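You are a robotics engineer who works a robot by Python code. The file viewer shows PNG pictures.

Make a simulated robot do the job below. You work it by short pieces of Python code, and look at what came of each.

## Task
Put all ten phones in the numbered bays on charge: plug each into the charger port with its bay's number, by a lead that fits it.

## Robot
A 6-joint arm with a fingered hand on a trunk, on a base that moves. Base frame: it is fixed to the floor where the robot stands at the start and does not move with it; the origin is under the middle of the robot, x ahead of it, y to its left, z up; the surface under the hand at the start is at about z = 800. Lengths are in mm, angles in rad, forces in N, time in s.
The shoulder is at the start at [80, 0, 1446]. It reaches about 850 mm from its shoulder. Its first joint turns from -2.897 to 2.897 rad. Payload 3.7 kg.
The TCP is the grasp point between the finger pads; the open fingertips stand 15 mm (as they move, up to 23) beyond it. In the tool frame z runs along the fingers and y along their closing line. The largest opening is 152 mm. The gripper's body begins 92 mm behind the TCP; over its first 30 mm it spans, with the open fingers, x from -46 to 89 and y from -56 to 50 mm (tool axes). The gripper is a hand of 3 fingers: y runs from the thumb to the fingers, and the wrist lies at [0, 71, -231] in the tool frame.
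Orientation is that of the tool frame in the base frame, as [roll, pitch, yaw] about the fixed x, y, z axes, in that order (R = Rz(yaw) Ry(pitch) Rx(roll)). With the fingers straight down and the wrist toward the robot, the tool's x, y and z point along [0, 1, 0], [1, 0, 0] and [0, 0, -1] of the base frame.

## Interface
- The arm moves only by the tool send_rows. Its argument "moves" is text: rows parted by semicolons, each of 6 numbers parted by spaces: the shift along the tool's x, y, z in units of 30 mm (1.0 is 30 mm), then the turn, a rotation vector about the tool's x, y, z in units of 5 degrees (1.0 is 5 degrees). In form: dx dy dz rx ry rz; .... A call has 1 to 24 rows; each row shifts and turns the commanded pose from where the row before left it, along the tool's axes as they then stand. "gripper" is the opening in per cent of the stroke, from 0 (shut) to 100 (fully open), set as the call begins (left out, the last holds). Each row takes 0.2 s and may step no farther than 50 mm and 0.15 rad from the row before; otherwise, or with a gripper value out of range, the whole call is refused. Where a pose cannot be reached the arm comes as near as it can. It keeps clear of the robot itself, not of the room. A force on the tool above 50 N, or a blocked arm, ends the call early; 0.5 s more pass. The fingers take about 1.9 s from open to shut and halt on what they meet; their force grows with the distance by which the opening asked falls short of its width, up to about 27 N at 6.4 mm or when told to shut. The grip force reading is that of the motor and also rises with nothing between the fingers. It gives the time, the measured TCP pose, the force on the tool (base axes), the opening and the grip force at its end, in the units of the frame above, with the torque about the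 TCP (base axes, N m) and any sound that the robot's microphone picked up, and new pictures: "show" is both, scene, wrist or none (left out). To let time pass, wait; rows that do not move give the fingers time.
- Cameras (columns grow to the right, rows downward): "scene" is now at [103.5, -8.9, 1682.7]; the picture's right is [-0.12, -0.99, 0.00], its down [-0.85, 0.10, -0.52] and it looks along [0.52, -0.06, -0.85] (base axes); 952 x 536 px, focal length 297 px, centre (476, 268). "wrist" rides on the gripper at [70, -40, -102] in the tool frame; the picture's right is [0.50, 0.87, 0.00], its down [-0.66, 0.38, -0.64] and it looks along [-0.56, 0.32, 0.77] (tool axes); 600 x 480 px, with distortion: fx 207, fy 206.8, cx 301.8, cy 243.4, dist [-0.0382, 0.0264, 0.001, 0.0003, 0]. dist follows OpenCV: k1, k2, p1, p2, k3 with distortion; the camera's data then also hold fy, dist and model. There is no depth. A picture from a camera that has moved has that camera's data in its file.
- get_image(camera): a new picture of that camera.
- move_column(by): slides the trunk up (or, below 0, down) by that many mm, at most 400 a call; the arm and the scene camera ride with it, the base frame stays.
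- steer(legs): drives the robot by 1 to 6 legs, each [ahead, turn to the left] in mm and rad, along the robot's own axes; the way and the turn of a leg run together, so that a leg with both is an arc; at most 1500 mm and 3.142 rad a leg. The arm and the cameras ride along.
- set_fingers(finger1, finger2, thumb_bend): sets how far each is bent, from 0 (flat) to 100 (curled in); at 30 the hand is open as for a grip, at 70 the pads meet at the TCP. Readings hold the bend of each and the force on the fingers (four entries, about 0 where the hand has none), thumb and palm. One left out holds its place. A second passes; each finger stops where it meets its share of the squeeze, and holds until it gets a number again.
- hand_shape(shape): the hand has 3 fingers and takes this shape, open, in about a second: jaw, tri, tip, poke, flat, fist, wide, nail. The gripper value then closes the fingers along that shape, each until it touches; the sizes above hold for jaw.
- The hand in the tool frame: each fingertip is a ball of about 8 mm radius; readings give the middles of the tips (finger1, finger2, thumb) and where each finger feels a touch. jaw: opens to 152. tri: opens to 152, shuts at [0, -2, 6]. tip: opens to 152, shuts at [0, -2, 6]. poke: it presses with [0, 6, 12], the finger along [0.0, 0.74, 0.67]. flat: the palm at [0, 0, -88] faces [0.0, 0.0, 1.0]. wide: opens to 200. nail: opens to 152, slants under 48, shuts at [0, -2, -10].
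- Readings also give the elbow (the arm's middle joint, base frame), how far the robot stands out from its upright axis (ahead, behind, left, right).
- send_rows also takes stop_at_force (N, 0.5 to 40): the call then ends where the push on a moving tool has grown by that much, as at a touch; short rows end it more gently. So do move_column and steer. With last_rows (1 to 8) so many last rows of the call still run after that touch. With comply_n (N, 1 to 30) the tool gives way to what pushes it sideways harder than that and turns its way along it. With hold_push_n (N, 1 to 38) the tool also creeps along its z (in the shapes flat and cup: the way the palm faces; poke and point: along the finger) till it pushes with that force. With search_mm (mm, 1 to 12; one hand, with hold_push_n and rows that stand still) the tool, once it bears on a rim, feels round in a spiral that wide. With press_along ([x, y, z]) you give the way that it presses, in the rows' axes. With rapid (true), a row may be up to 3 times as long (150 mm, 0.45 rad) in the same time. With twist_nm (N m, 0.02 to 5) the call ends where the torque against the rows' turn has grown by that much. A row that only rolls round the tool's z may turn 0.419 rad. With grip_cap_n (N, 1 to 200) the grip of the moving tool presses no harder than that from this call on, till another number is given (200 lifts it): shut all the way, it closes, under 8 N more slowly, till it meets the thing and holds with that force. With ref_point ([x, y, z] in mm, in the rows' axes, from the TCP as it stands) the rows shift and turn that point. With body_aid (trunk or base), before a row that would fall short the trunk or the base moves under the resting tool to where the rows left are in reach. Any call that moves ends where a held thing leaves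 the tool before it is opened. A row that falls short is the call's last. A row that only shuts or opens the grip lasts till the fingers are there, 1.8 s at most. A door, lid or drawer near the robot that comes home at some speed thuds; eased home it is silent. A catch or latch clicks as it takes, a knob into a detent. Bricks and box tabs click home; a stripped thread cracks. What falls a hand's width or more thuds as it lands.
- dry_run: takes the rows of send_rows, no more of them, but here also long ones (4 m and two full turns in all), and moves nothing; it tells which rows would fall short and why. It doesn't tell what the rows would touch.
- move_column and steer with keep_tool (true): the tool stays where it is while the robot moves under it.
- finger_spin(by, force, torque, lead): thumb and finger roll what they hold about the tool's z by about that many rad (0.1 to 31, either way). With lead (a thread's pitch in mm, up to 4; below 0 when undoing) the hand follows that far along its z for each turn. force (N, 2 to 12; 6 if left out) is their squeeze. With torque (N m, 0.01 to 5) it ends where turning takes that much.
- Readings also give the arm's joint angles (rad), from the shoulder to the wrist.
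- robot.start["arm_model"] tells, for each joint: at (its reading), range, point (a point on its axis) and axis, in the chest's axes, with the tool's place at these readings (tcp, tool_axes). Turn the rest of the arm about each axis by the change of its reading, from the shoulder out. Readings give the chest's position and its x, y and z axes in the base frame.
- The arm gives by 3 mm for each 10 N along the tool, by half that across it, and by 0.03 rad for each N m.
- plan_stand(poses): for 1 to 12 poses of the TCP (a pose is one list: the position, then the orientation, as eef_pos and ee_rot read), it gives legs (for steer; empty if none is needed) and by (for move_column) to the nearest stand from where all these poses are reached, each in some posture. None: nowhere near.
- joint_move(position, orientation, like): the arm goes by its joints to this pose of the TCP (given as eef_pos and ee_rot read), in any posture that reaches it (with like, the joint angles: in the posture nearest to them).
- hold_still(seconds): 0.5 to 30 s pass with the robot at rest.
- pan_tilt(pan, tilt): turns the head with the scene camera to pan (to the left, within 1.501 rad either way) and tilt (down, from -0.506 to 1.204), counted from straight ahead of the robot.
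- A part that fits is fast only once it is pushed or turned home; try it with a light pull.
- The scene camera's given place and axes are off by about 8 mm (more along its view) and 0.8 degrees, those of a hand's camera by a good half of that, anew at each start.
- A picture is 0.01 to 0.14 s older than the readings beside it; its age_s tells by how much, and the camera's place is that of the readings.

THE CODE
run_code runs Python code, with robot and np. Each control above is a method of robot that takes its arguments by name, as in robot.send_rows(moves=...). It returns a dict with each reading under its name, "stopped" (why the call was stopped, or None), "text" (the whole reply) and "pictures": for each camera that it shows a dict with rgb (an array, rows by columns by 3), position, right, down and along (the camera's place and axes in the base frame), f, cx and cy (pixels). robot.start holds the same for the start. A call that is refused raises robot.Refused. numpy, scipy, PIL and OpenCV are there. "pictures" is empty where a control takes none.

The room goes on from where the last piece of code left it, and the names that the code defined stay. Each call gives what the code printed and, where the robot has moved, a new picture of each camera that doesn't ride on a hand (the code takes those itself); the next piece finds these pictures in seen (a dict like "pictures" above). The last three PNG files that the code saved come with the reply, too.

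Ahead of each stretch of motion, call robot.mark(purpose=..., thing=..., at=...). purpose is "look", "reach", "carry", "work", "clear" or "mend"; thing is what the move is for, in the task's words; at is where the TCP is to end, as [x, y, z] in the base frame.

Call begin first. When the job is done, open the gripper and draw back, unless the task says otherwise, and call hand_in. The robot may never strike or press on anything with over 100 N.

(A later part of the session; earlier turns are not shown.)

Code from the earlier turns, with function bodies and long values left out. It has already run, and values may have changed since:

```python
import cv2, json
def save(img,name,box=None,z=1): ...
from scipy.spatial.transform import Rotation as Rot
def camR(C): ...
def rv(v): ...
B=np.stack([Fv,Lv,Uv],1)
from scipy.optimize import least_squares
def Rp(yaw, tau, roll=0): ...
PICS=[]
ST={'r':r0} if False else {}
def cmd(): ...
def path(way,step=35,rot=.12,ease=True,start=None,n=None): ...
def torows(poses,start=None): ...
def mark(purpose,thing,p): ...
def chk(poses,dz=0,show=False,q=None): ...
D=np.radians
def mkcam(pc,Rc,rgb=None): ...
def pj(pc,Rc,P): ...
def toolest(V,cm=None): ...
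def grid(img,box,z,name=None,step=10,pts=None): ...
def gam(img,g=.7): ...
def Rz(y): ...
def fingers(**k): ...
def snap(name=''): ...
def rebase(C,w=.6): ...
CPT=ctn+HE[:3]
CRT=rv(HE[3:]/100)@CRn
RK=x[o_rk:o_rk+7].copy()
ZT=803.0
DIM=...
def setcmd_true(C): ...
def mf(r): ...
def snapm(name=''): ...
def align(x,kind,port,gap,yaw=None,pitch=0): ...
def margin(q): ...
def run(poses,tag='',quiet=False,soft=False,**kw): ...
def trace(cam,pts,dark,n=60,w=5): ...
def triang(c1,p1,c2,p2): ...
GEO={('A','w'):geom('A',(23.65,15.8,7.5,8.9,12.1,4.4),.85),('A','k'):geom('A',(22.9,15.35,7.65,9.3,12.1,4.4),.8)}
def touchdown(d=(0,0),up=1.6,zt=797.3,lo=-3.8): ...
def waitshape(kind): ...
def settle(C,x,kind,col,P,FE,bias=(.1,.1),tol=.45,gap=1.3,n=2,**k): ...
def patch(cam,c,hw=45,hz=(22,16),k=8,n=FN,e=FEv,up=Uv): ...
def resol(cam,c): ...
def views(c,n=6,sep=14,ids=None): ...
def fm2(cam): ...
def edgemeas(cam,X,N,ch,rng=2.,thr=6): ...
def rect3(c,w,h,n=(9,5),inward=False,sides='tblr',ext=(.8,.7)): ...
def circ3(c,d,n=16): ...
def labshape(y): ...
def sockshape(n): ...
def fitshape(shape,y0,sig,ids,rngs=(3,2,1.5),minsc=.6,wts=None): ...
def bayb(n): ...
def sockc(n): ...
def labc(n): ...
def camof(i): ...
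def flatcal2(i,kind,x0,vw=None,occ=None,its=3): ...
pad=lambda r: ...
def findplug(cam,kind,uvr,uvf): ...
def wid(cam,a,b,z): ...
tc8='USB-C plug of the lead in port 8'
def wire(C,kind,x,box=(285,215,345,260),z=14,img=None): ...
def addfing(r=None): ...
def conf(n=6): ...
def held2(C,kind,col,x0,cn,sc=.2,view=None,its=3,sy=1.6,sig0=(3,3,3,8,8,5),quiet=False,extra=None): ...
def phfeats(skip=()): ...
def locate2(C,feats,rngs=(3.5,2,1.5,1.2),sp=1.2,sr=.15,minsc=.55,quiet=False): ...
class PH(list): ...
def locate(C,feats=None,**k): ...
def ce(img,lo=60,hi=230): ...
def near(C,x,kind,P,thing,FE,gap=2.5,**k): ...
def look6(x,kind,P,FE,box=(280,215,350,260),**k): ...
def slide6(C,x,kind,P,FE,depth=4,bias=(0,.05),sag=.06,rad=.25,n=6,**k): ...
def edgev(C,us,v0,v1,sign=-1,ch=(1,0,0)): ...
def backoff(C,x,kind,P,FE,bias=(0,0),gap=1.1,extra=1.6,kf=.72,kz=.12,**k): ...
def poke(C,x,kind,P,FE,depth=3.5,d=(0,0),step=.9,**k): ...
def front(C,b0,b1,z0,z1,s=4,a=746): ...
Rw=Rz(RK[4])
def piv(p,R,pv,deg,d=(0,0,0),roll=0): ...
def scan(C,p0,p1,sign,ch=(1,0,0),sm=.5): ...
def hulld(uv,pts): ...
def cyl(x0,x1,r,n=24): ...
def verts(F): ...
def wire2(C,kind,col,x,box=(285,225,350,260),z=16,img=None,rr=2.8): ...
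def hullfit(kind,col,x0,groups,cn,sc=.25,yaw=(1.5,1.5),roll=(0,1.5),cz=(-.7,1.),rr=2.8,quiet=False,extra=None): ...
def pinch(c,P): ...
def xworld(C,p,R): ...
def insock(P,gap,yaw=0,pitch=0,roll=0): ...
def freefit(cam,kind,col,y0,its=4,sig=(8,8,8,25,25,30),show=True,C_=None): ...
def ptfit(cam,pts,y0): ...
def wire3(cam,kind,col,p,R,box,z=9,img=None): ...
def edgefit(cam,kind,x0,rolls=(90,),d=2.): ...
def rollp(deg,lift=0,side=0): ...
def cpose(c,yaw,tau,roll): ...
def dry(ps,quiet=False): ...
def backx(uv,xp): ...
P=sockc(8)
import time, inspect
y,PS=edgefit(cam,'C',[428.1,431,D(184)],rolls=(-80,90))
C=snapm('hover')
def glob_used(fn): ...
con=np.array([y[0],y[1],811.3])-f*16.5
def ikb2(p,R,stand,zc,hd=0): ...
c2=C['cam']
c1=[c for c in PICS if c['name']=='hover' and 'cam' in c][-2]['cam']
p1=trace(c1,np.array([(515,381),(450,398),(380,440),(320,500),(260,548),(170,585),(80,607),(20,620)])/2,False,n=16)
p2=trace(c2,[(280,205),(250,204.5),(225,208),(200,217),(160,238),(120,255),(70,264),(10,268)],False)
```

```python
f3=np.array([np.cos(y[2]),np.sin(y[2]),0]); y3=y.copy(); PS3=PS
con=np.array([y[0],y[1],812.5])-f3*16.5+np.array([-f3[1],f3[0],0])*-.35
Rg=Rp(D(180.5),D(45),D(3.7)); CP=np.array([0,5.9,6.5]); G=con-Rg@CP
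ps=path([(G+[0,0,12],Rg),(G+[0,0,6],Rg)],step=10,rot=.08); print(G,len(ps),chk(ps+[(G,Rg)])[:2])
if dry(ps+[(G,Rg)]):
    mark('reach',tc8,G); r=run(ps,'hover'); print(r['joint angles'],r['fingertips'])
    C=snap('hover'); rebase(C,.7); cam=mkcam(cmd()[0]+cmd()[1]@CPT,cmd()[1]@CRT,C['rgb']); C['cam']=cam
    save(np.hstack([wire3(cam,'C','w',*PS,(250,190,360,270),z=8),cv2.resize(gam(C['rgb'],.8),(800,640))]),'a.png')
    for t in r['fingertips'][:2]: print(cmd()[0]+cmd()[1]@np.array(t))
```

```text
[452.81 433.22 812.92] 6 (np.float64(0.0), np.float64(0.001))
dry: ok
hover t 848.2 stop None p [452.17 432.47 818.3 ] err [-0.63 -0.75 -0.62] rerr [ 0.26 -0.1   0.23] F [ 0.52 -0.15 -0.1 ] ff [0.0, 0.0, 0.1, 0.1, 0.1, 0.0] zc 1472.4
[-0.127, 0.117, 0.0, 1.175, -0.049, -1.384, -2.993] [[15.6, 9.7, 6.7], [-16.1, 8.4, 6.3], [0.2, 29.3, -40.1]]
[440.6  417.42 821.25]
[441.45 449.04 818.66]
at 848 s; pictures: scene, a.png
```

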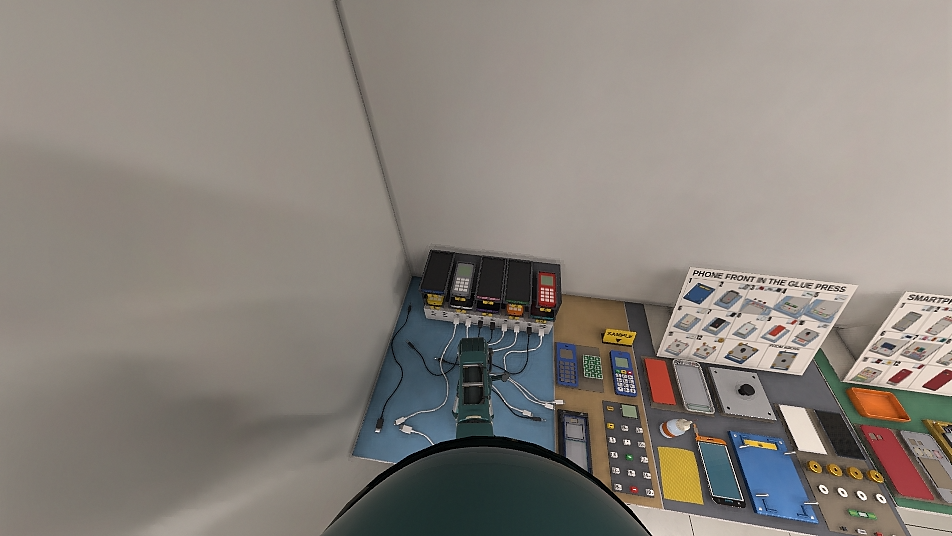

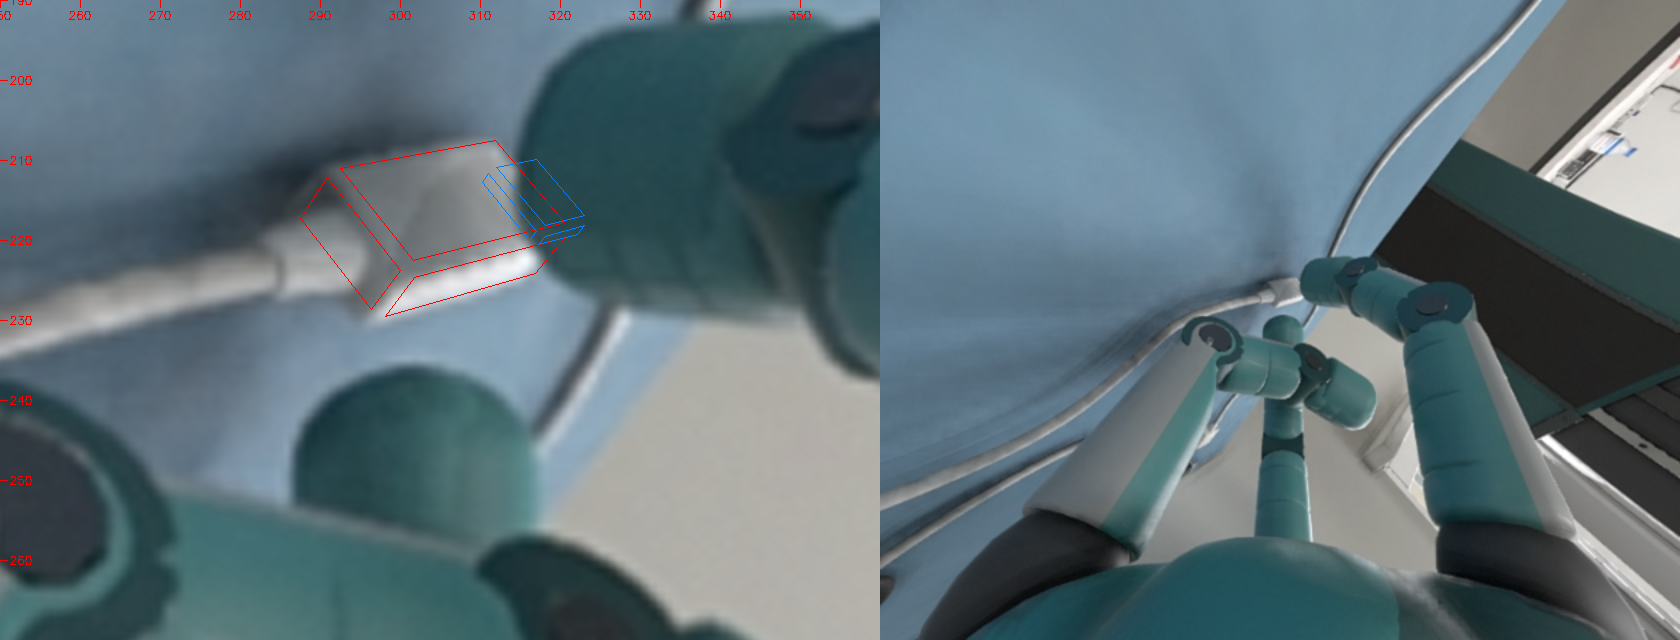

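```python
zt=cmd()[0][2]-6.7; print(zt,cmd()[0],G)
ok=touchdown(d=(G[0]-cmd()[0][0],G[1]-cmd()[0][1]),up=2.2,zt=zt); r=ST['r']; print(r['finger forces'],r.get('touch'),mf(r))
C=PICS[-1]; p,R=toolest(C); cam=mkcam(p+R@CPT,R@CRT,C['rgb']); C['cam']=cam; C['T']=(p,R); Cpre=C
save(np.hstack([wire3(cam,'C','w',*PS,(270,200,340,250),z=12),cv2.resize(gam(C['rgb'],.8),(750,600))]),'a.png')
for t in r['fingertips'][:2]: print(p+R@np.array(t))
```

```text
811.4810742032557 [452.03 432.99 818.18] [452.81 433.22 812.92]
{'stopped in row 8': "the force on the tool changed by as much as was asked; the commanded pose now lies on the row's line, as far along as the tool got"}
touch t 850.4 stop stopped in row 8: the force on the tool changed by as much as was asked; the commanded pose now lies on the row's line, as far along as the tool got p [455.   433.19 808.6 ] err [0. 0. 0.] rerr [0. 0. 0.] F [-0.68  0.27  1.2 ] ff [0.0, 0.1, 0.0, 0.0, 0.0, 0.0] zc 1472.4
z 809.0 ok False
[0.0, 0.1, 0.0, 0.0, 0.0, 0.0] None [-0.68  0.27  1.2 ]
[442.55 418.1  811.98]
[443.32 449.05 809.93]
at 850 s; pictures: scene, b.png, a.png
```

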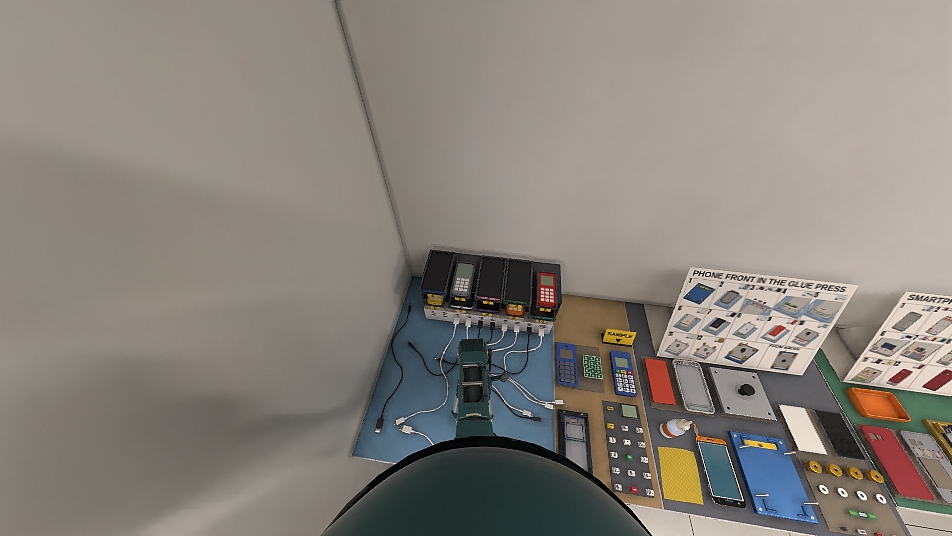

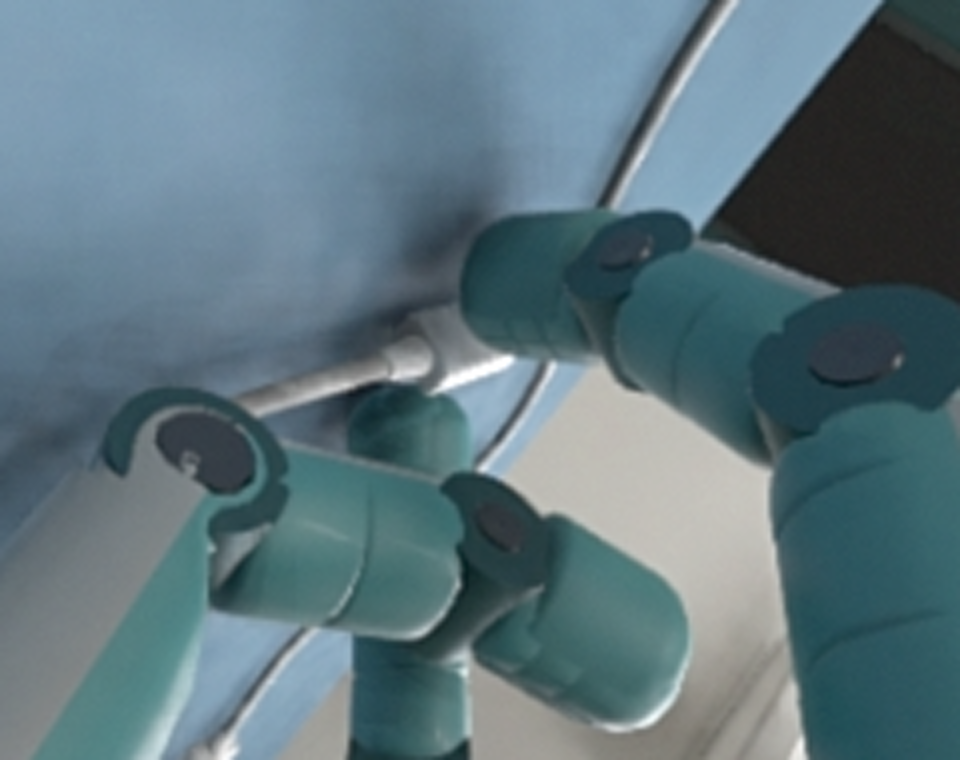

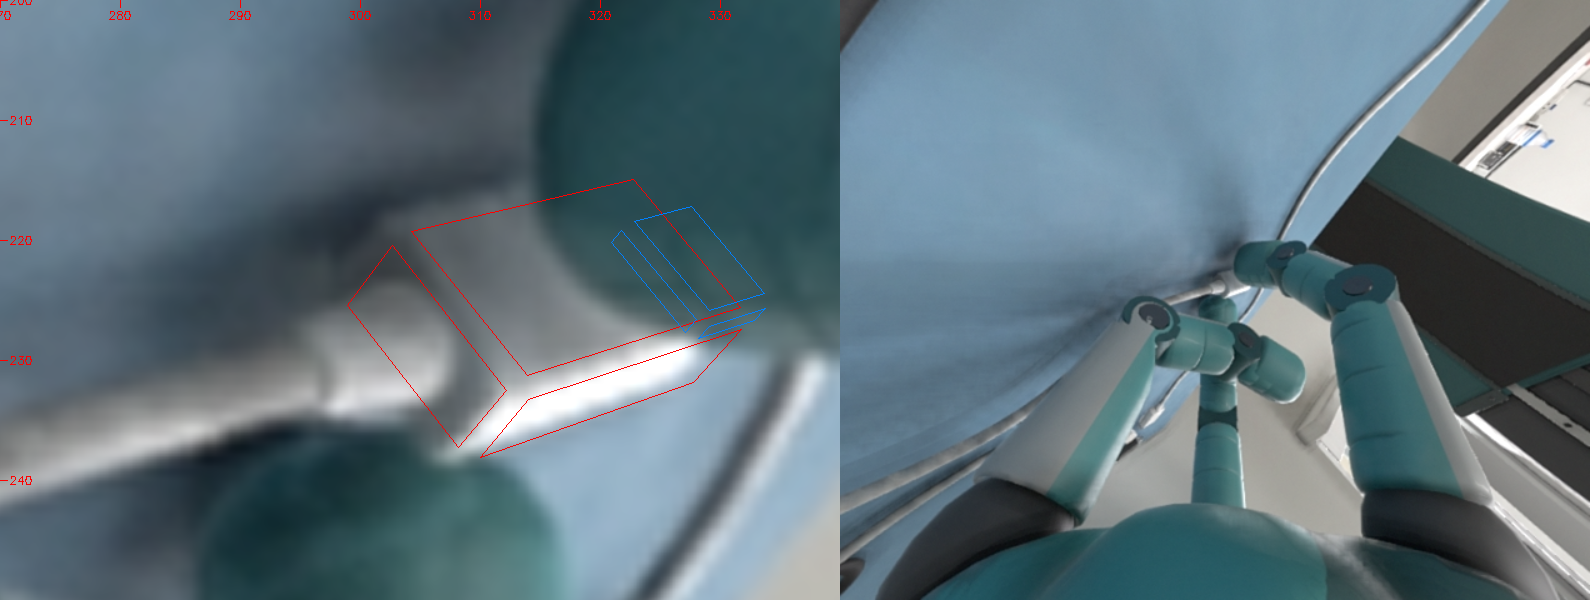

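```python
ST['cmd']=(B@p,B@R); r=run([(p+[-1.6,0,2.3],R)],'set')
Cpre=snapm('pre'); 
r=fingers(finger1=72,finger2=72); print(r.get('touch'),r['fingertips'],mf(r))
C=snapm('grip'); p,R=toolest(C); cam=mkcam(p+R@CPT,R@CRT,C['rgb']); C['cam']=cam; C['T']=(p,R); Cg=C
pp,Rq=toolest(Cpre); Cpre['T']=(pp,Rq); Cpre['cam']=mkcam(pp+Rq@CPT,Rq@CRT,Cpre['rgb'])
save(np.vstack([wire3(Cpre['cam'],'C','w',*PS,(275,205,345,250),z=14),wire3(cam,'C','w',*PS,(275,205,345,250),z=14)]),'a.png')
print(pp,p)
for t in r['fingertips'][:2]+[t for t in r['touch'][:2] if t is not None]: print(p+R@np.array(t),PS[1].T@(p+R@np.array(t)-PS[0]))
```

```text
set t 851.0 stop None p [450.49 433.4  811.3 ] err [-1.85 -0.31  0.04] rerr [-0.04 -0.02 -0.02] F [ 0.46 -0.23  0.4 ] ff [0.0, 0.0, 0.0, 0.0, 0.0, 0.0] zc 1472.4
fingers None [69.0, 69.0, 100.0] [(9.9, 6.8), (10.9, 6.3), (-28.7, -42.5)] [11.4, 12.0, 0.0, 0.0, 0.0, 0.1]
[[3.5, 5.0, 7.2], [-4.4, 5.2, 7.4], None] [[8.8, 4.6, 6.8], [-9.6, 5.1, 6.3], [0.3, 28.7, -42.5]] [ 0.03 -0.2   1.55]
[450.55 434.3  811.36] [450.51 433.87 811.87]
[442.58 424.88 810.82] [-14.39  -0.57   7.88]
[442.32 443.29 810.43] [-15.59  -2.42 -10.41]
[441.94 430.16 810.5 ] [-14.17  -0.9    2.56]
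[441.54 438.04 810.03] [-14.41  -1.39  -5.33]
at 852 s; pictures: scene, a.png
```

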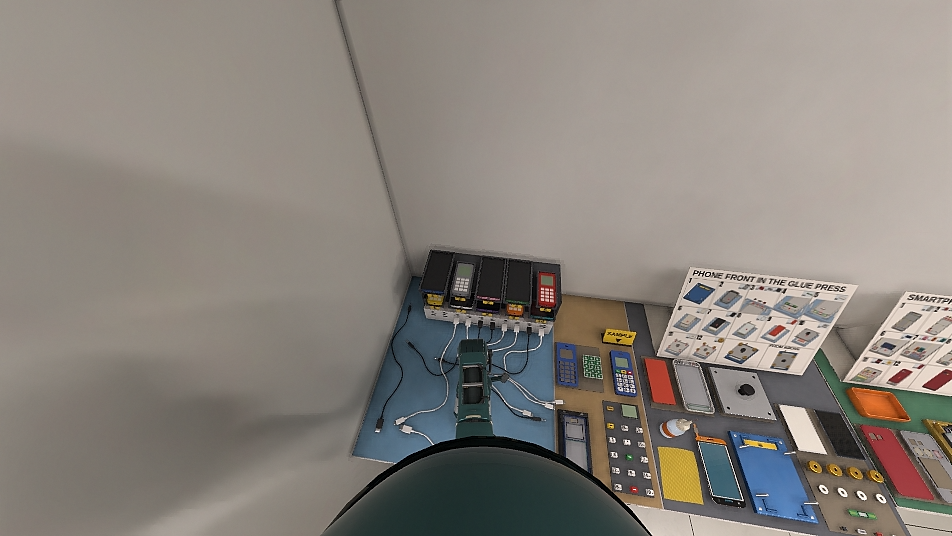

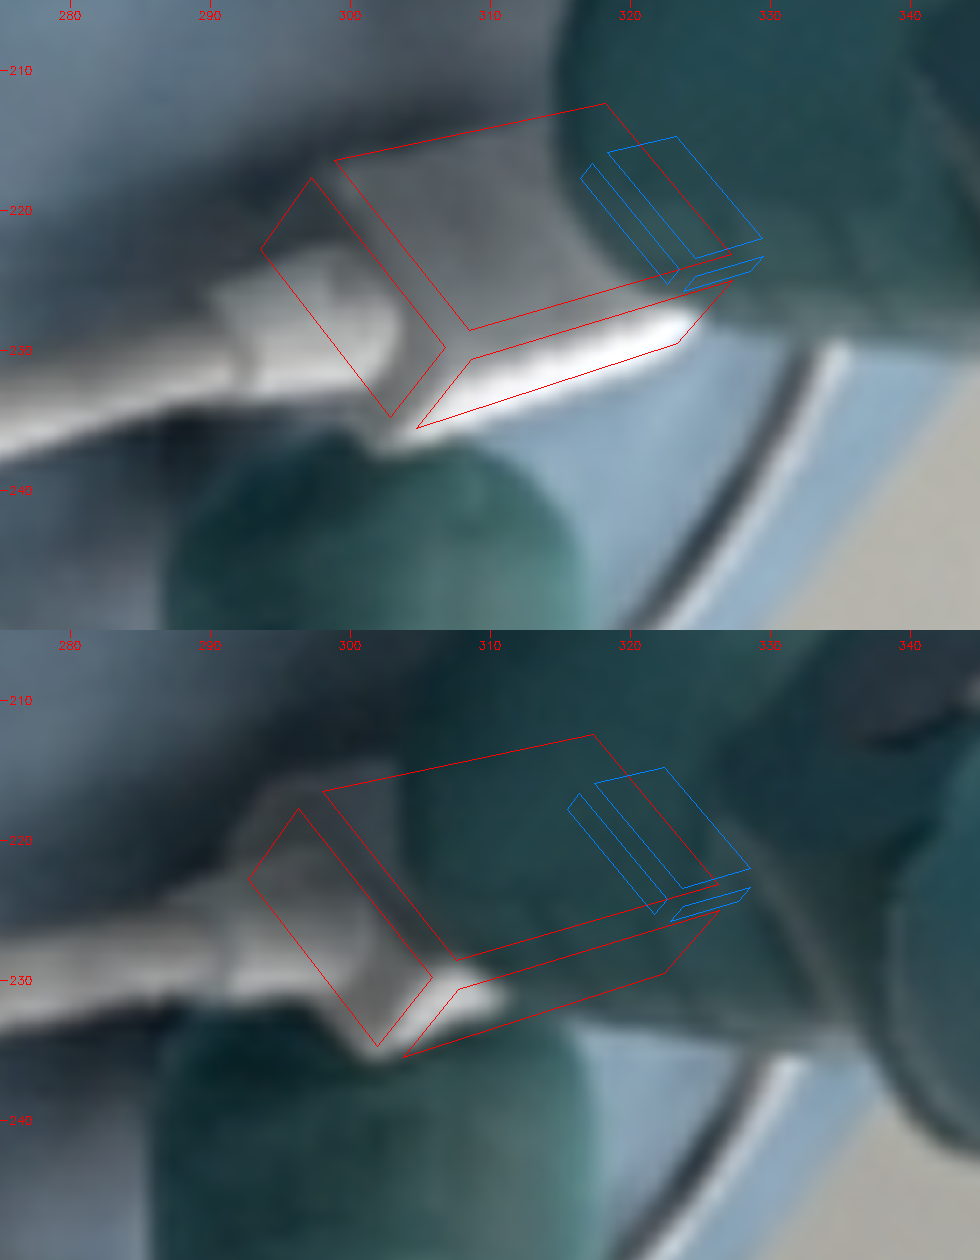

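```python
def avgsnap(n=4,name='avg'):
    Cs=[snapm(name) for i in range(n)]; C=Cs[-1]; C['rgbs']=np.mean([c['rgb'].astype(float) for c in Cs],0); print('noise',np.std(Cs[0]['rgb'].astype(float)-Cs[1]['rgb'])); return C
Ca=avgsnap(3)
save(np.vstack([grid(ce(Cpre['rgb'],20,170),(270,208,330,242),18),grid(ce(Cg['rgb'],20,170),(270,208,330,242),18)]),'a.png')
```

```text
noise 1.7020915858937646
at 852 s; pictures: a.png
```

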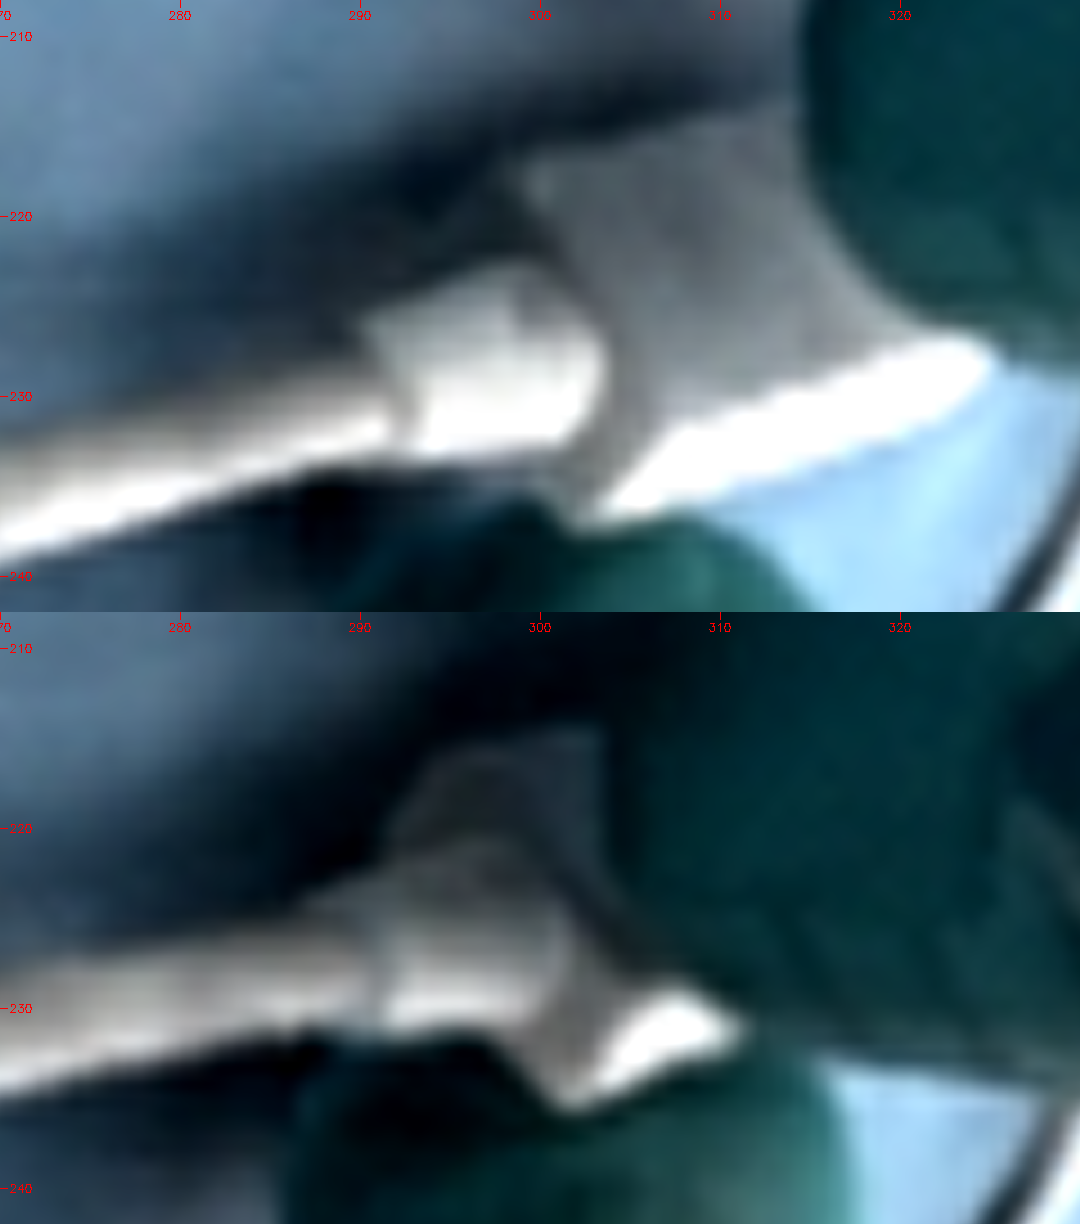

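```python
def edgepts_(C,segs,ch=(1,0,0),sm=.5):
    return np.array([scan(C,a,b,1,ch,sm)[0] for a,b in segs])
def vs(us,v0,v1,sl=0): return [((u,v0+sl*(u-us[0])),(u,v1+sl*(u-us[0]))) for u in us]
def hs(vs_,u0,u1,sl=0): return [((u0+sl*(v-vs_[0]),v),(u1+sl*(v-vs_[0]),v)) for v in vs_]
# pre
Bpre=np.vstack([edgepts_(Cpre,vs([300,303,306,309,312],214,219,-.2)),edgepts_(Cpre,vs([304,307,310,313,316,319,322],239.5,234.5,-.33)),edgepts_(Cpre,hs([235.5,236.3],298,302.5,.8))])
Rpre=np.vstack([edgepts_(Cpre,vs([291.5,293,295,297],222.5,227.5,-.4)),edgepts_(Cpre,vs([293.5,295,297,299],236,231,-.1))])
Ca2=dict(Cg); Ca2['rgb']=(Ca['rgbs']*3+Cg['rgb'])/4
Bpost=np.vstack([edgepts_(Ca2,vs([297,299,301,302.5],212.5,217.5,-.2)),edgepts_(Ca2,vs([303.5,305,307,309],237.5,232.5,-.45)),edgepts_(Ca2,hs([232.5,233.5,234.3],296,301.5,1)),edgepts_(Ca2,hs([217,218.5,220],291,296,-.55))])
Rpost=np.vstack([edgepts_(Ca2,vs([288,289.5,291],221.3,225.7,-.4)),edgepts_(Ca2,vs([292,294,296],233.5,229,0))])
def frus(L,r1,r2,ln,n=32):
    a=np.linspace(0,2*np.pi,n,endpoint=False); return np.array([[xx,r*np.cos(t),r*np.sin(t)] for xx,r in((-L,r1),(-L-ln,r2)) for t in a])
VB=verts(GEO['C','w'][0]); Lc=DIM['C'][0]
def restpose(z):
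    R=Rz(D(z[2]))@rv([0,D(z[4]) if len(z)>4 else 0,0])@rv([D(z[3]),0,0]); return np.array([z[0],z[1],ZT-(VB@R.T)[:,2].min()]),R
def resid(cam,p,R,Bp,Rp_,rel):
    return np.r_[hulld(pj(cam['position'],camR(cam),VB@R.T+p),Bp),hulld(pj(cam['position'],camR(cam),frus(Lc,*rel)@R.T+p),Rp_)]
def nj(f,hs_): return lambda z:np.array([(f(z+e*h)-f(z-e*h))/(2*h) for e,h in zip(np.eye(len(hs_)),hs_)]).T
f1=lambda z:np.r_[resid(Cpre['cam'],*restpose(z[:4]),Bpre,Rpre,(z[4],z[5],9))/.25,(z[:4]-[427.6,431.5,184.6,-83])/[1,1,1,2]]
s1=least_squares(f1,[427.6,431.5,184.6,-83,3.2,2.6],jac=nj(f1,[.05,.05,.2,.2,.03,.03])); print(s1.x,(s1.fun*.25).round(2))
def ov(C,cam,p,R,rel,pts,box=(275,208,335,242),z=16,lo=10,hi=170):
    im=grid(ce(C['rgb'],lo,hi),box,z)
    for V,c_ in ((VB,(255,0,0)),(verts(GEO['C','w'][1]),(0,128,255)),(frus(Lc,*rel),(255,255,0))):
        uv=(pj(cam['position'],camR(cam),V@R.T+p)-box[:2])*z; cv2.polylines(im,[cv2.convexHull(uv.round().astype(np.int32))],True,c_,1)
    for q in pts: cv2.circle(im,tuple(((q-box[:2])*z).round().astype(int).tolist()),3,(0,255,0),-1)
    return im
REL=(s1.x[4],s1.x[5],9); pg,Rgg=Cg['T']; mid=np.array([-.45,5.1,6.6])
def f2(z):
    p,R=restpose(z); return np.r_[resid(Cg['cam'],p,R,Bpost,Rpost,REL)/.25,(R.T@(pg+Rgg@mid-p))[2]/.3,z[4]/1.5]
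s2=least_squares(f2,[428,432,182,-86,0],jac=nj(f2,[.05,.05,.2,.2,.2])); print(s2.x,np.sqrt(np.diag(np.linalg.inv(s2.jac.T@s2.jac))).round(2),(s2.fun*.25).round(2))
p2_,R2_=restpose(s2.x); print('contact in plug',R2_.T@(pg+Rgg@mid-p2_))
save(np.vstack([ov(Cpre,Cpre['cam'],*restpose(s1.x[:4]),REL,np.vstack([Bpre,Rpre])),ov(Ca2,Cg['cam'],p2_,R2_,REL,np.vstack([Bpost,Rpost]))]),'a.png')
print(np.degrees(Rot.from_matrix(Rgg).as_euler('ZYX')), Rgg[:,0])
```

```text
[426.71 432.18 185.75 -80.73   3.23   2.32] [ 0.23  0.04  0.14  0.25  0.05  0.54  0.31  0.06  0.1   0.04  0.08  0.02 -0.28 -0.09 -0.02 -0.05  0.    0.05 -0.01  0.08  0.01 -0.07 -0.22  0.17  0.29  0.28]
[429.81 431.31 183.57 -84.94  -0.02] [0.27 0.44 1.78 1.59 1.24] [ 0.11  0.25  0.28  0.02  0.25  0.12 -0.55 -0.37  0.35 -0.11 -0.07 -0.   -0.05 -0.01 -0.09  0.05 -0.29 -0.06 -0.23 -0.21 -1.58 -0.  ]
contact in plug [-12.58  -1.9   -1.89]
[-89.19  -3.43 135.17] [ 0.01 -1.    0.06]
at 852 s; pictures: a.png
```

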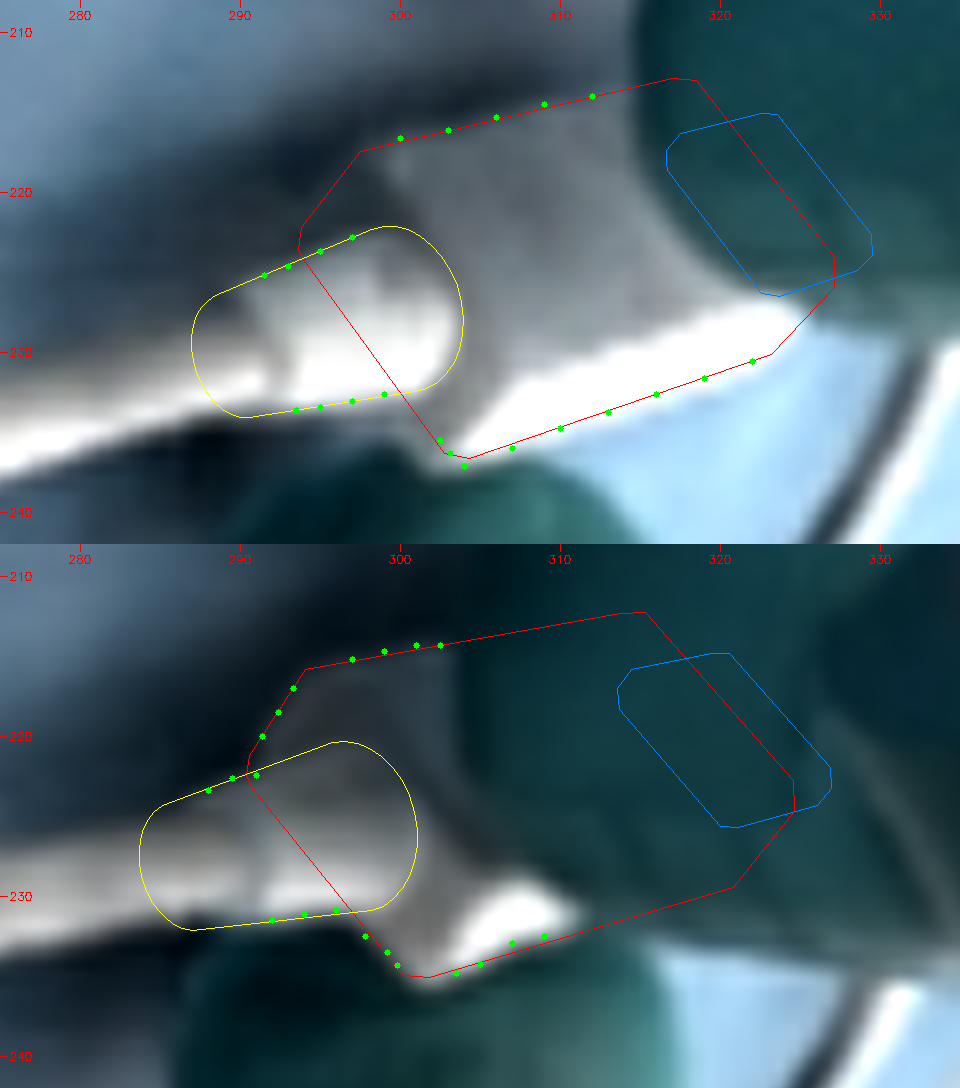

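```python
def wpose(z): return np.array(z[:3]),Rz(D(z[3]))@rv([0,D(z[4]),0])@rv([D(z[5]),0,0])
Bpre2=np.vstack([Bpre[:12],[[301.1,236.3],[300.2,235.1]]])
f1=lambda z:np.r_[resid(Cpre['cam'],*wpose(z),Bpre2,Rpre,(z[6],z[7],9))/.25,(z[:6]-[427.6,431.5,809.25,184.6,0,-83])/[.8,.8,.8,1,.5,2]]
s1=least_squares(f1,[427.6,431.5,809.25,184.6,0,-83,3.2,2.4],jac=nj(f1,[.1,.1,.1,.3,.3,.3,.05,.05]),x_scale=[1,1,1,3,3,3,.5,.5]); print(s1.x,(s1.fun*.25).round(2))
REL=(s1.x[6],s1.x[7],9); ppre,Rpre_=wpose(s1.x)
def f2(z):
    p,R=wpose(z); c=R.T@(pg+Rgg@mid-p); return np.r_[resid(Cg['cam'],p,R,Bpost,Rpost,REL)/.25,c[2]/.3,z[4]/1.5,(z[2]-s1.x[2])/.8,(z[3]-182.5)/3]
s2=least_squares(f2,[427.5,433,808.5,182,0,-86],jac=nj(f2,[.1,.1,.1,.3,.3,.3]),x_scale=[1,1,1,3,3,3]); print(s2.x,np.sqrt(np.diag(np.linalg.inv(s2.jac.T@s2.jac))).round(2),(s2.fun*.25).round(2))
p2_,R2_=wpose(s2.x); print('contact in plug',R2_.T@(pg+Rgg@mid-p2_), 'pre', Rpre_.T@(pg+Rgg@mid-ppre))
save(np.vstack([ov(Cpre,Cpre['cam'],ppre,Rpre_,REL,np.vstack([Bpre2,Rpre])),ov(Ca2,Cg['cam'],p2_,R2_,REL,np.vstack([Bpost,Rpost]))]),'a.png')
x=xworld(Cg,p2_,R2_); print(x)
```

```text
[428.73 431.9  809.49 185.49   0.24 -81.39   3.08   2.17] [ 0.18 -0.02  0.09  0.19 -0.    0.27  0.22 -0.01  0.03 -0.02  0.03 -0.02  0.05  0.06  0.   -0.03  0.01  0.07 -0.02  0.07 -0.01 -0.09  0.35  0.12  0.08  0.22  0.12  0.2 ]
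[427.91 432.19 808.03 184.45  -0.29 -82.07] [0.37 0.44 0.32 1.52 1.07 1.91] [ 0.08  0.19  0.21 -0.07  0.5   0.38 -0.29 -0.09  0.25 -0.28 -0.28  0.15  0.02 -0.02  0.24  0.36  0.01  0.3   0.14  0.17 -0.37 -0.05 -0.46  0.16]
contact in plug [-14.42  -2.89  -0.44] pre [-13.66  -1.34  -0.75]
[ 20.86   1.14  -9.57   3.78 -14.72 -84.52]
at 852 s; pictures: a.png
```

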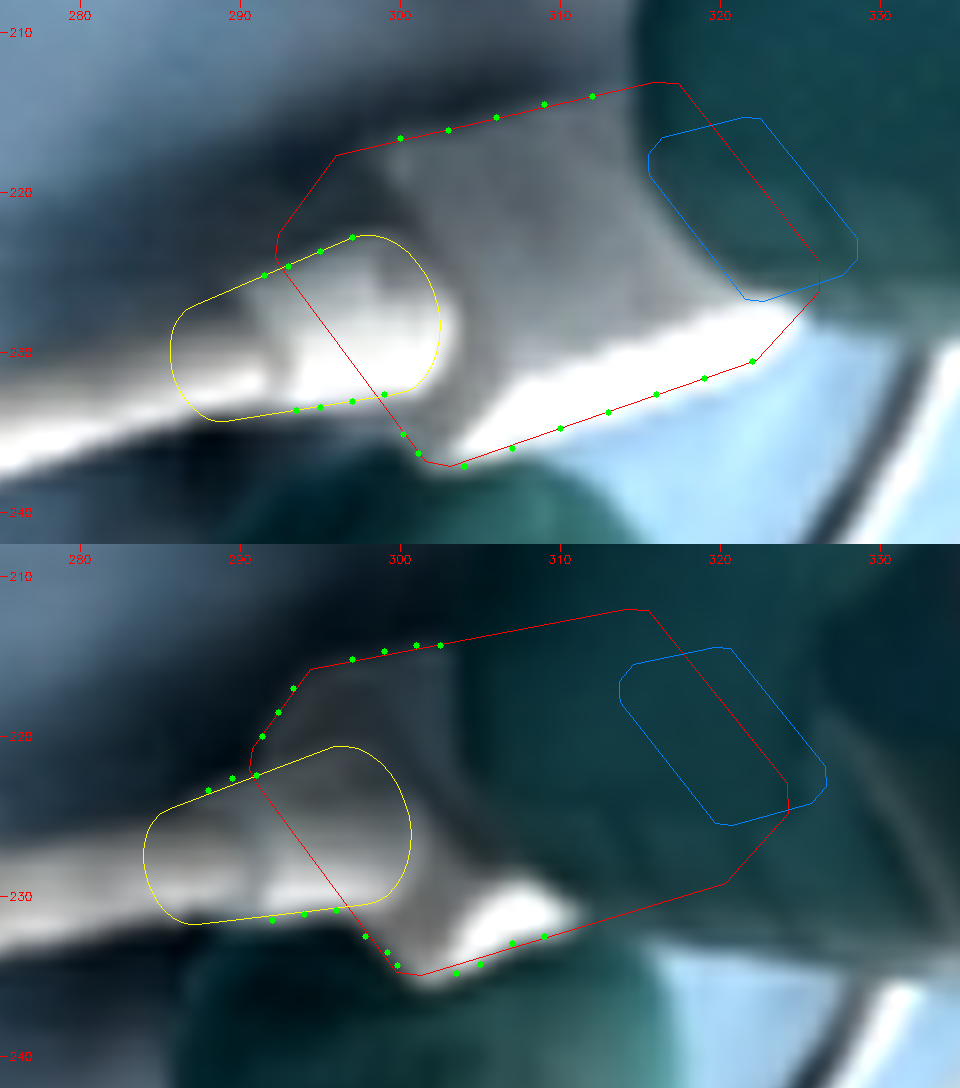

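```python
x=np.array([20.5,1.0,-9.2,3.5,-14.8,-85.]); P=sockc(8); Rw=Rz(RK[4]); FE=PH(phfeats()); col='w'
T0=align(x,'C',P,-6.3); T1=align(x,'C',P,14); print(T0[0],T0[1].round(2))
for z in range(1280,1420,20):
    print(z,[ (round(float(m),3),None if q is None else q.round(2)) for m,q in (ikb2(*T,(172,398.9),z,hd=.019) for T in (T0,T1))])
```

```text
[725.82 424.56 907.2 ] [[ 0.06  0.7   0.71]
 [ 0.07 -0.71  0.7 ]
 [ 1.    0.01 -0.09]]
1280 [(0.053, array([ 0.5 ,  0.33,  0.  ,  1.22,  1.48, -1.95,  0.  ])), (0.027, array([ 0.52,  0.27,  0.  ,  1.31,  1.49, -1.98,  0.03]))]
1300 [(0.062, array([ 0.5 ,  0.35,  0.  ,  1.12,  1.45, -1.94, -0.09])), (0.035, array([ 0.52,  0.28,  0.  ,  1.22,  1.46, -1.97, -0.05]))]
1320 [(0.075, array([ 0.5 ,  0.37,  0.  ,  1.01,  1.41, -1.93, -0.19])), (0.046, array([ 0.52,  0.3 ,  0.  ,  1.11,  1.42, -1.96, -0.15]))]
1340 [(0.094, array([ 0.5 ,  0.4 ,  0.  ,  0.87,  1.37, -1.91, -0.29])), (0.062, array([ 0.52,  0.33,  0.  ,  0.99,  1.38, -1.94, -0.25]))]
1360 [(0.121, array([ 0.5 ,  0.45,  0.  ,  0.69,  1.33, -1.89, -0.43])), (0.084, array([ 0.52,  0.37,  0.  ,  0.85,  1.34, -1.92, -0.36]))]
1380 [(-0.09, array([ 0.5 ,  0.59,  0.  ,  0.33,  1.27, -1.83, -0.65])), (0.118, array([ 0.52,  0.43,  0.  ,  0.65,  1.3 , -1.89, -0.5 ]))]
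1400 [(-1.0, None), (-1.0, None)]
at 852 s; pictures: none, as the robot has not moved
```

```python
setcmd_true(Cg); p,R=cmd()
W1=[(p+[2,1,22],Rp(D(177),D(45),D(4))),((480,455,880),Rp(D(140),D(43),D(4))),((530,472,950),Rp(D(90),D(40),D(6))),((590,458,1010),Rp(D(38),D(42),D(22))),((640,440,1039),Rp(D(0),D(45),D(50)))]
ps=path(W1,step=40,rot=.125); c=chk(ps); print(len(ps),c[:2],c[2][-1])
W2=[((680,428,907),Rp(D(-5),D(45),D(75))),T1]
ps2=path(W2,step=25,rot=.1,start=(ps[-1][0]-[0,0,132],ps[-1][1])); c2=chk(ps2,dz=-132,q=c[2][-1]); print(len(ps2),c2[:2],c2[2][-1])
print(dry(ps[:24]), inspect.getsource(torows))
from scipy.spatial.transform import Rotation
print([round(float(margin(q)),2) for q in c[2]],[round(float(margin(q)),2) for q in c2[2]])
```

```text
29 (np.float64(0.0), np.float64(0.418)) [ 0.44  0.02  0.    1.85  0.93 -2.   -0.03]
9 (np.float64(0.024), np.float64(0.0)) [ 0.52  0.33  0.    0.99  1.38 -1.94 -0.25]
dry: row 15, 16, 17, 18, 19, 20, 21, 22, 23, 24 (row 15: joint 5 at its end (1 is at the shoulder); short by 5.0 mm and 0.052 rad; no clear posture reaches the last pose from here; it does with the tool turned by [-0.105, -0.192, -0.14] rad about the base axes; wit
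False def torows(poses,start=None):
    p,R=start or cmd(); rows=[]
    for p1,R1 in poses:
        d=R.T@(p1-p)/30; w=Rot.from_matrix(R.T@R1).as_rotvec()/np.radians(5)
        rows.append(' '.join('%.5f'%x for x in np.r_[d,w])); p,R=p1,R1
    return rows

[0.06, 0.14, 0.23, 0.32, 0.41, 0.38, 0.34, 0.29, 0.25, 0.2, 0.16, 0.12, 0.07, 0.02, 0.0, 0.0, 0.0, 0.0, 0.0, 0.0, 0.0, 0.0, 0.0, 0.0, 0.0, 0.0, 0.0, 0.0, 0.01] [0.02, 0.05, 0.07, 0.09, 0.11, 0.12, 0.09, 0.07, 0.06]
at 852 s; pictures: scene
```

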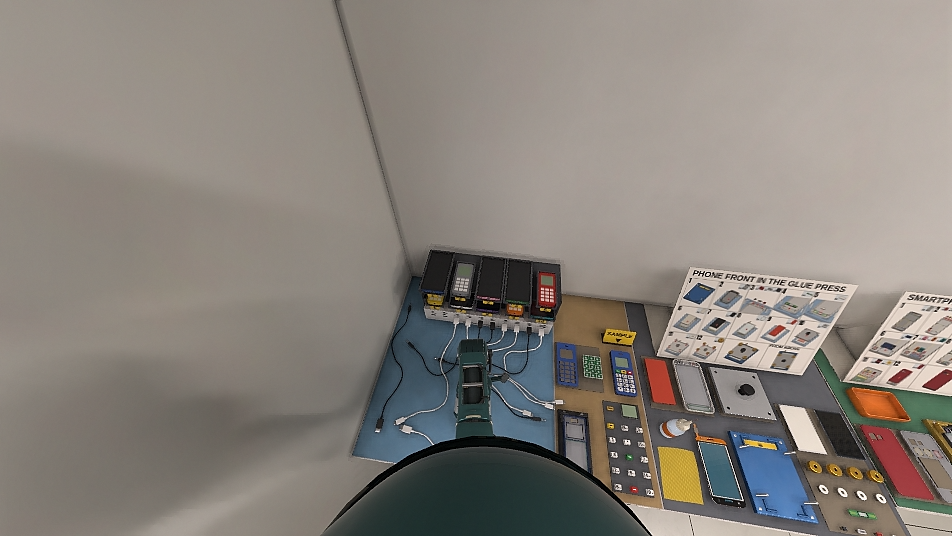

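```python
W1=[(p+[2,1,22],Rp(D(177),D(44),D(4))),((480,455,880),Rp(D(140),D(36),D(2))),((530,470,945),Rp(D(90),D(27),D(-2))),((590,452,1005),Rp(D(35),D(32),D(0))),((645,432,1039),Rp(D(-8),D(43),D(35)))]
ps=path(W1,step=40,rot=.13); c=chk(ps); print(len(ps),c[:2],c[2][-1])
W2=[((682,426,907),Rp(D(-7),D(45),D(70))),T1]
ps2=path(W2,step=25,rot=.11,start=(ps[-1][0]-[0,0,132],ps[-1][1])); c2=chk(ps2,dz=-132,q=c[2][-1]); print(len(ps2),c2[:2],c2[2][-1])
print([round(float(margin(q)),2) for q in c[2]],[round(float(margin(q)),2) for q in c2[2]])
okk=dry(ps[:24]) and c[1]<2e-3 and c[0]>.03 and c2[0]>.02
if okk:
    mark('carry',tc8,T1[0]); r=run(ps,'carry'); print(r.get('touch'),r['finger forces'])
    C=snapm('up'); save(np.hstack([grid(ce(C['rgb'],10,200),(270,205,330,245),15),cv2.resize(gam(C['rgb'],.8),(750,600))]),'a.png')
```

```text
30 (np.float64(0.0), np.float64(0.391)) [ 0.29 -0.01  0.    2.04  0.67 -1.97  0.17]
10 (np.float64(0.051), np.float64(0.0)) [ 0.52  0.33  0.    0.99  1.38 -1.94 -0.25]
[0.06, 0.14, 0.24, 0.34, 0.44, 0.43, 0.4, 0.36, 0.32, 0.28, 0.24, 0.19, 0.14, 0.09, 0.04, 0.0, 0.0, 0.0, 0.0, 0.0, 0.0, 0.0, 0.0, 0.0, 0.0, 0.0, 0.0, 0.0, 0.01, 0.04] [0.05, 0.08, 0.1, 0.12, 0.14, 0.16, 0.13, 0.1, 0.08, 0.06]
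dry: row 17, 18, 19, 20, 21, 22, 23, 24 (row 17: joint 5 at its end (1 is at the shoulder); short by 12.0 mm and 0.122 rad; no clear posture reaches the last pose from here; it does with the base -200.0 mm ahead and 0.0 to the left; it does with the tool turned by
at 852 s; pictures: scene
```

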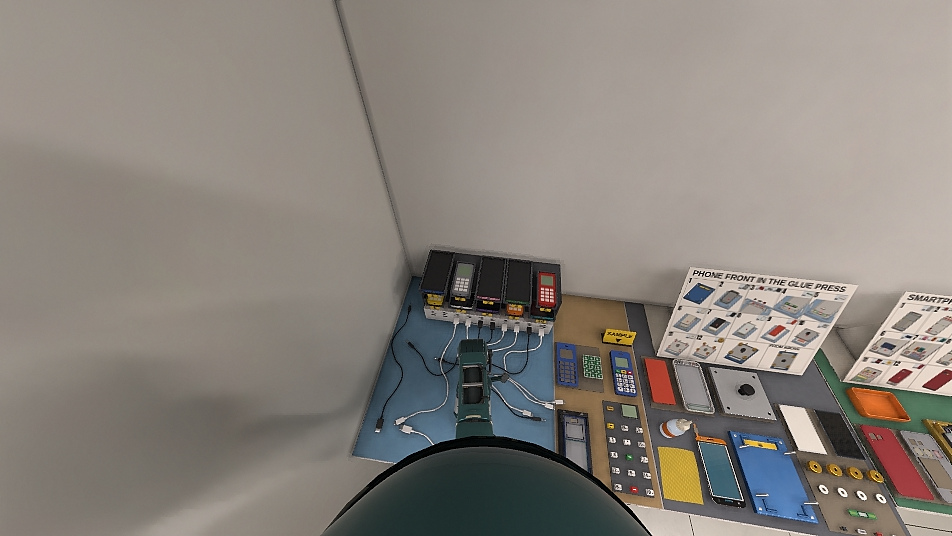

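```python
W1=[(p+[2,1,22],Rp(D(177),D(44),D(4))),((480,455,865),Rp(D(140),D(42),D(2))),((530,470,885),Rp(D(90),D(40),D(0))),((590,452,898),Rp(D(35),D(42),D(5))),((640,432,905),Rp(D(-8),D(45),D(38)))]
ps=path(W1,step=40,rot=.135); c=chk(ps); print(len(ps),c[:2],c[2][-1]); print([round(float(margin(q)),2) for q in c[2]])
q=c[2][-1]
for dz in (-30,-60,-100,-132):
    cc=chk([ps[-1]],dz=dz,q=q); q=cc[2][-1]; print(dz,cc[:2],q)
ps2=path(W2,step=25,rot=.11,start=ps[-1]); c2=chk(ps2,dz=-132,q=q); print(len(ps2),c2[:2]); print(dry(ps[:24]))
```

```text
28 (np.float64(0.059), np.float64(0.0)) [ 0.33 -0.06  0.    1.55  0.67 -1.52 -0.18]
[0.06, 0.14, 0.24, 0.33, 0.44, 0.44, 0.43, 0.43, 0.42, 0.41, 0.4, 0.39, 0.38, 0.37, 0.36, 0.35, 0.34, 0.33, 0.33, 0.33, 0.33, 0.34, 0.36, 0.38, 0.41, 0.44, 0.47, 0.48]
-30 (np.float64(0.393), np.float64(0.0)) [ 0.33 -0.08  0.    1.68  0.67 -1.61 -0.11]
-60 (np.float64(0.304), np.float64(0.0)) [ 0.33 -0.08  0.    1.8   0.67 -1.7  -0.04]
-100 (np.float64(0.186), np.float64(0.0)) [ 0.33 -0.07  0.    1.94  0.69 -1.82  0.06]
-132 (np.float64(0.092), np.float64(0.0)) [ 0.33 -0.05  0.    2.04  0.72 -1.91  0.14]
10 (np.float64(0.063), np.float64(0.0))
dry: ok
True
at 852 s; pictures: scene
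```

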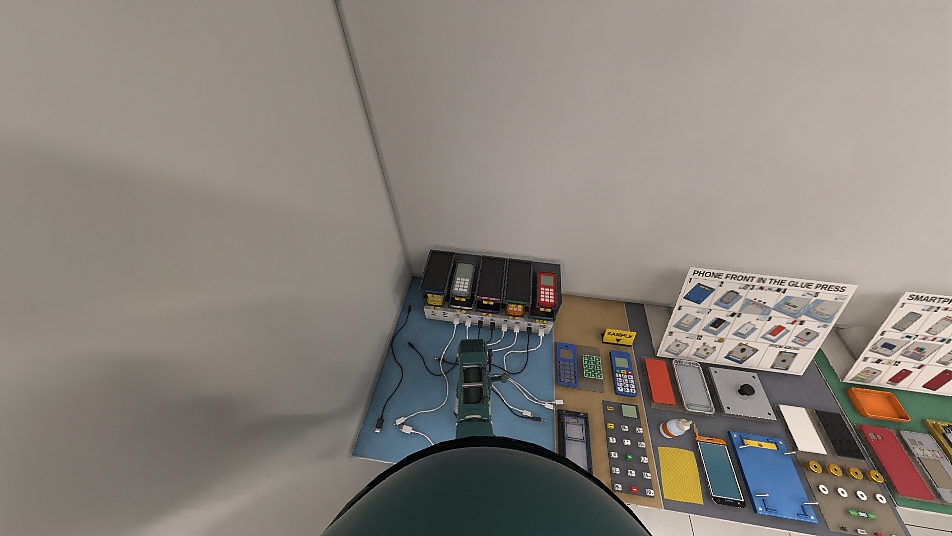

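```python
mark('carry',tc8,T1[0]); r=run(ps,'carry'); print(r.get('touch'),r['finger forces'])
C=snapm('up'); save(np.hstack([grid(ce(C['rgb'],10,200),(270,205,330,245),15),cv2.resize(gam(C['rgb'],.8),(750,600))]),'a.png')
```

```text
carry t 858.7 stop None p [640.44 431.43 903.2 ] err [ 0.44 -0.57 -1.8 ] rerr [ 0.05  0.03 -0.28] F [0.  0.  0.7] ff [11.6, 11.6, 0.1, 0.0, 0.1, 0.1] zc 1472.4
[[2.9, 4.9, 6.7], [-4.0, 4.9, 6.3], None] [11.6, 11.6, 0.1, 0.0, 0.1, 0.1]
at 859 s; pictures: scene, a.png
```

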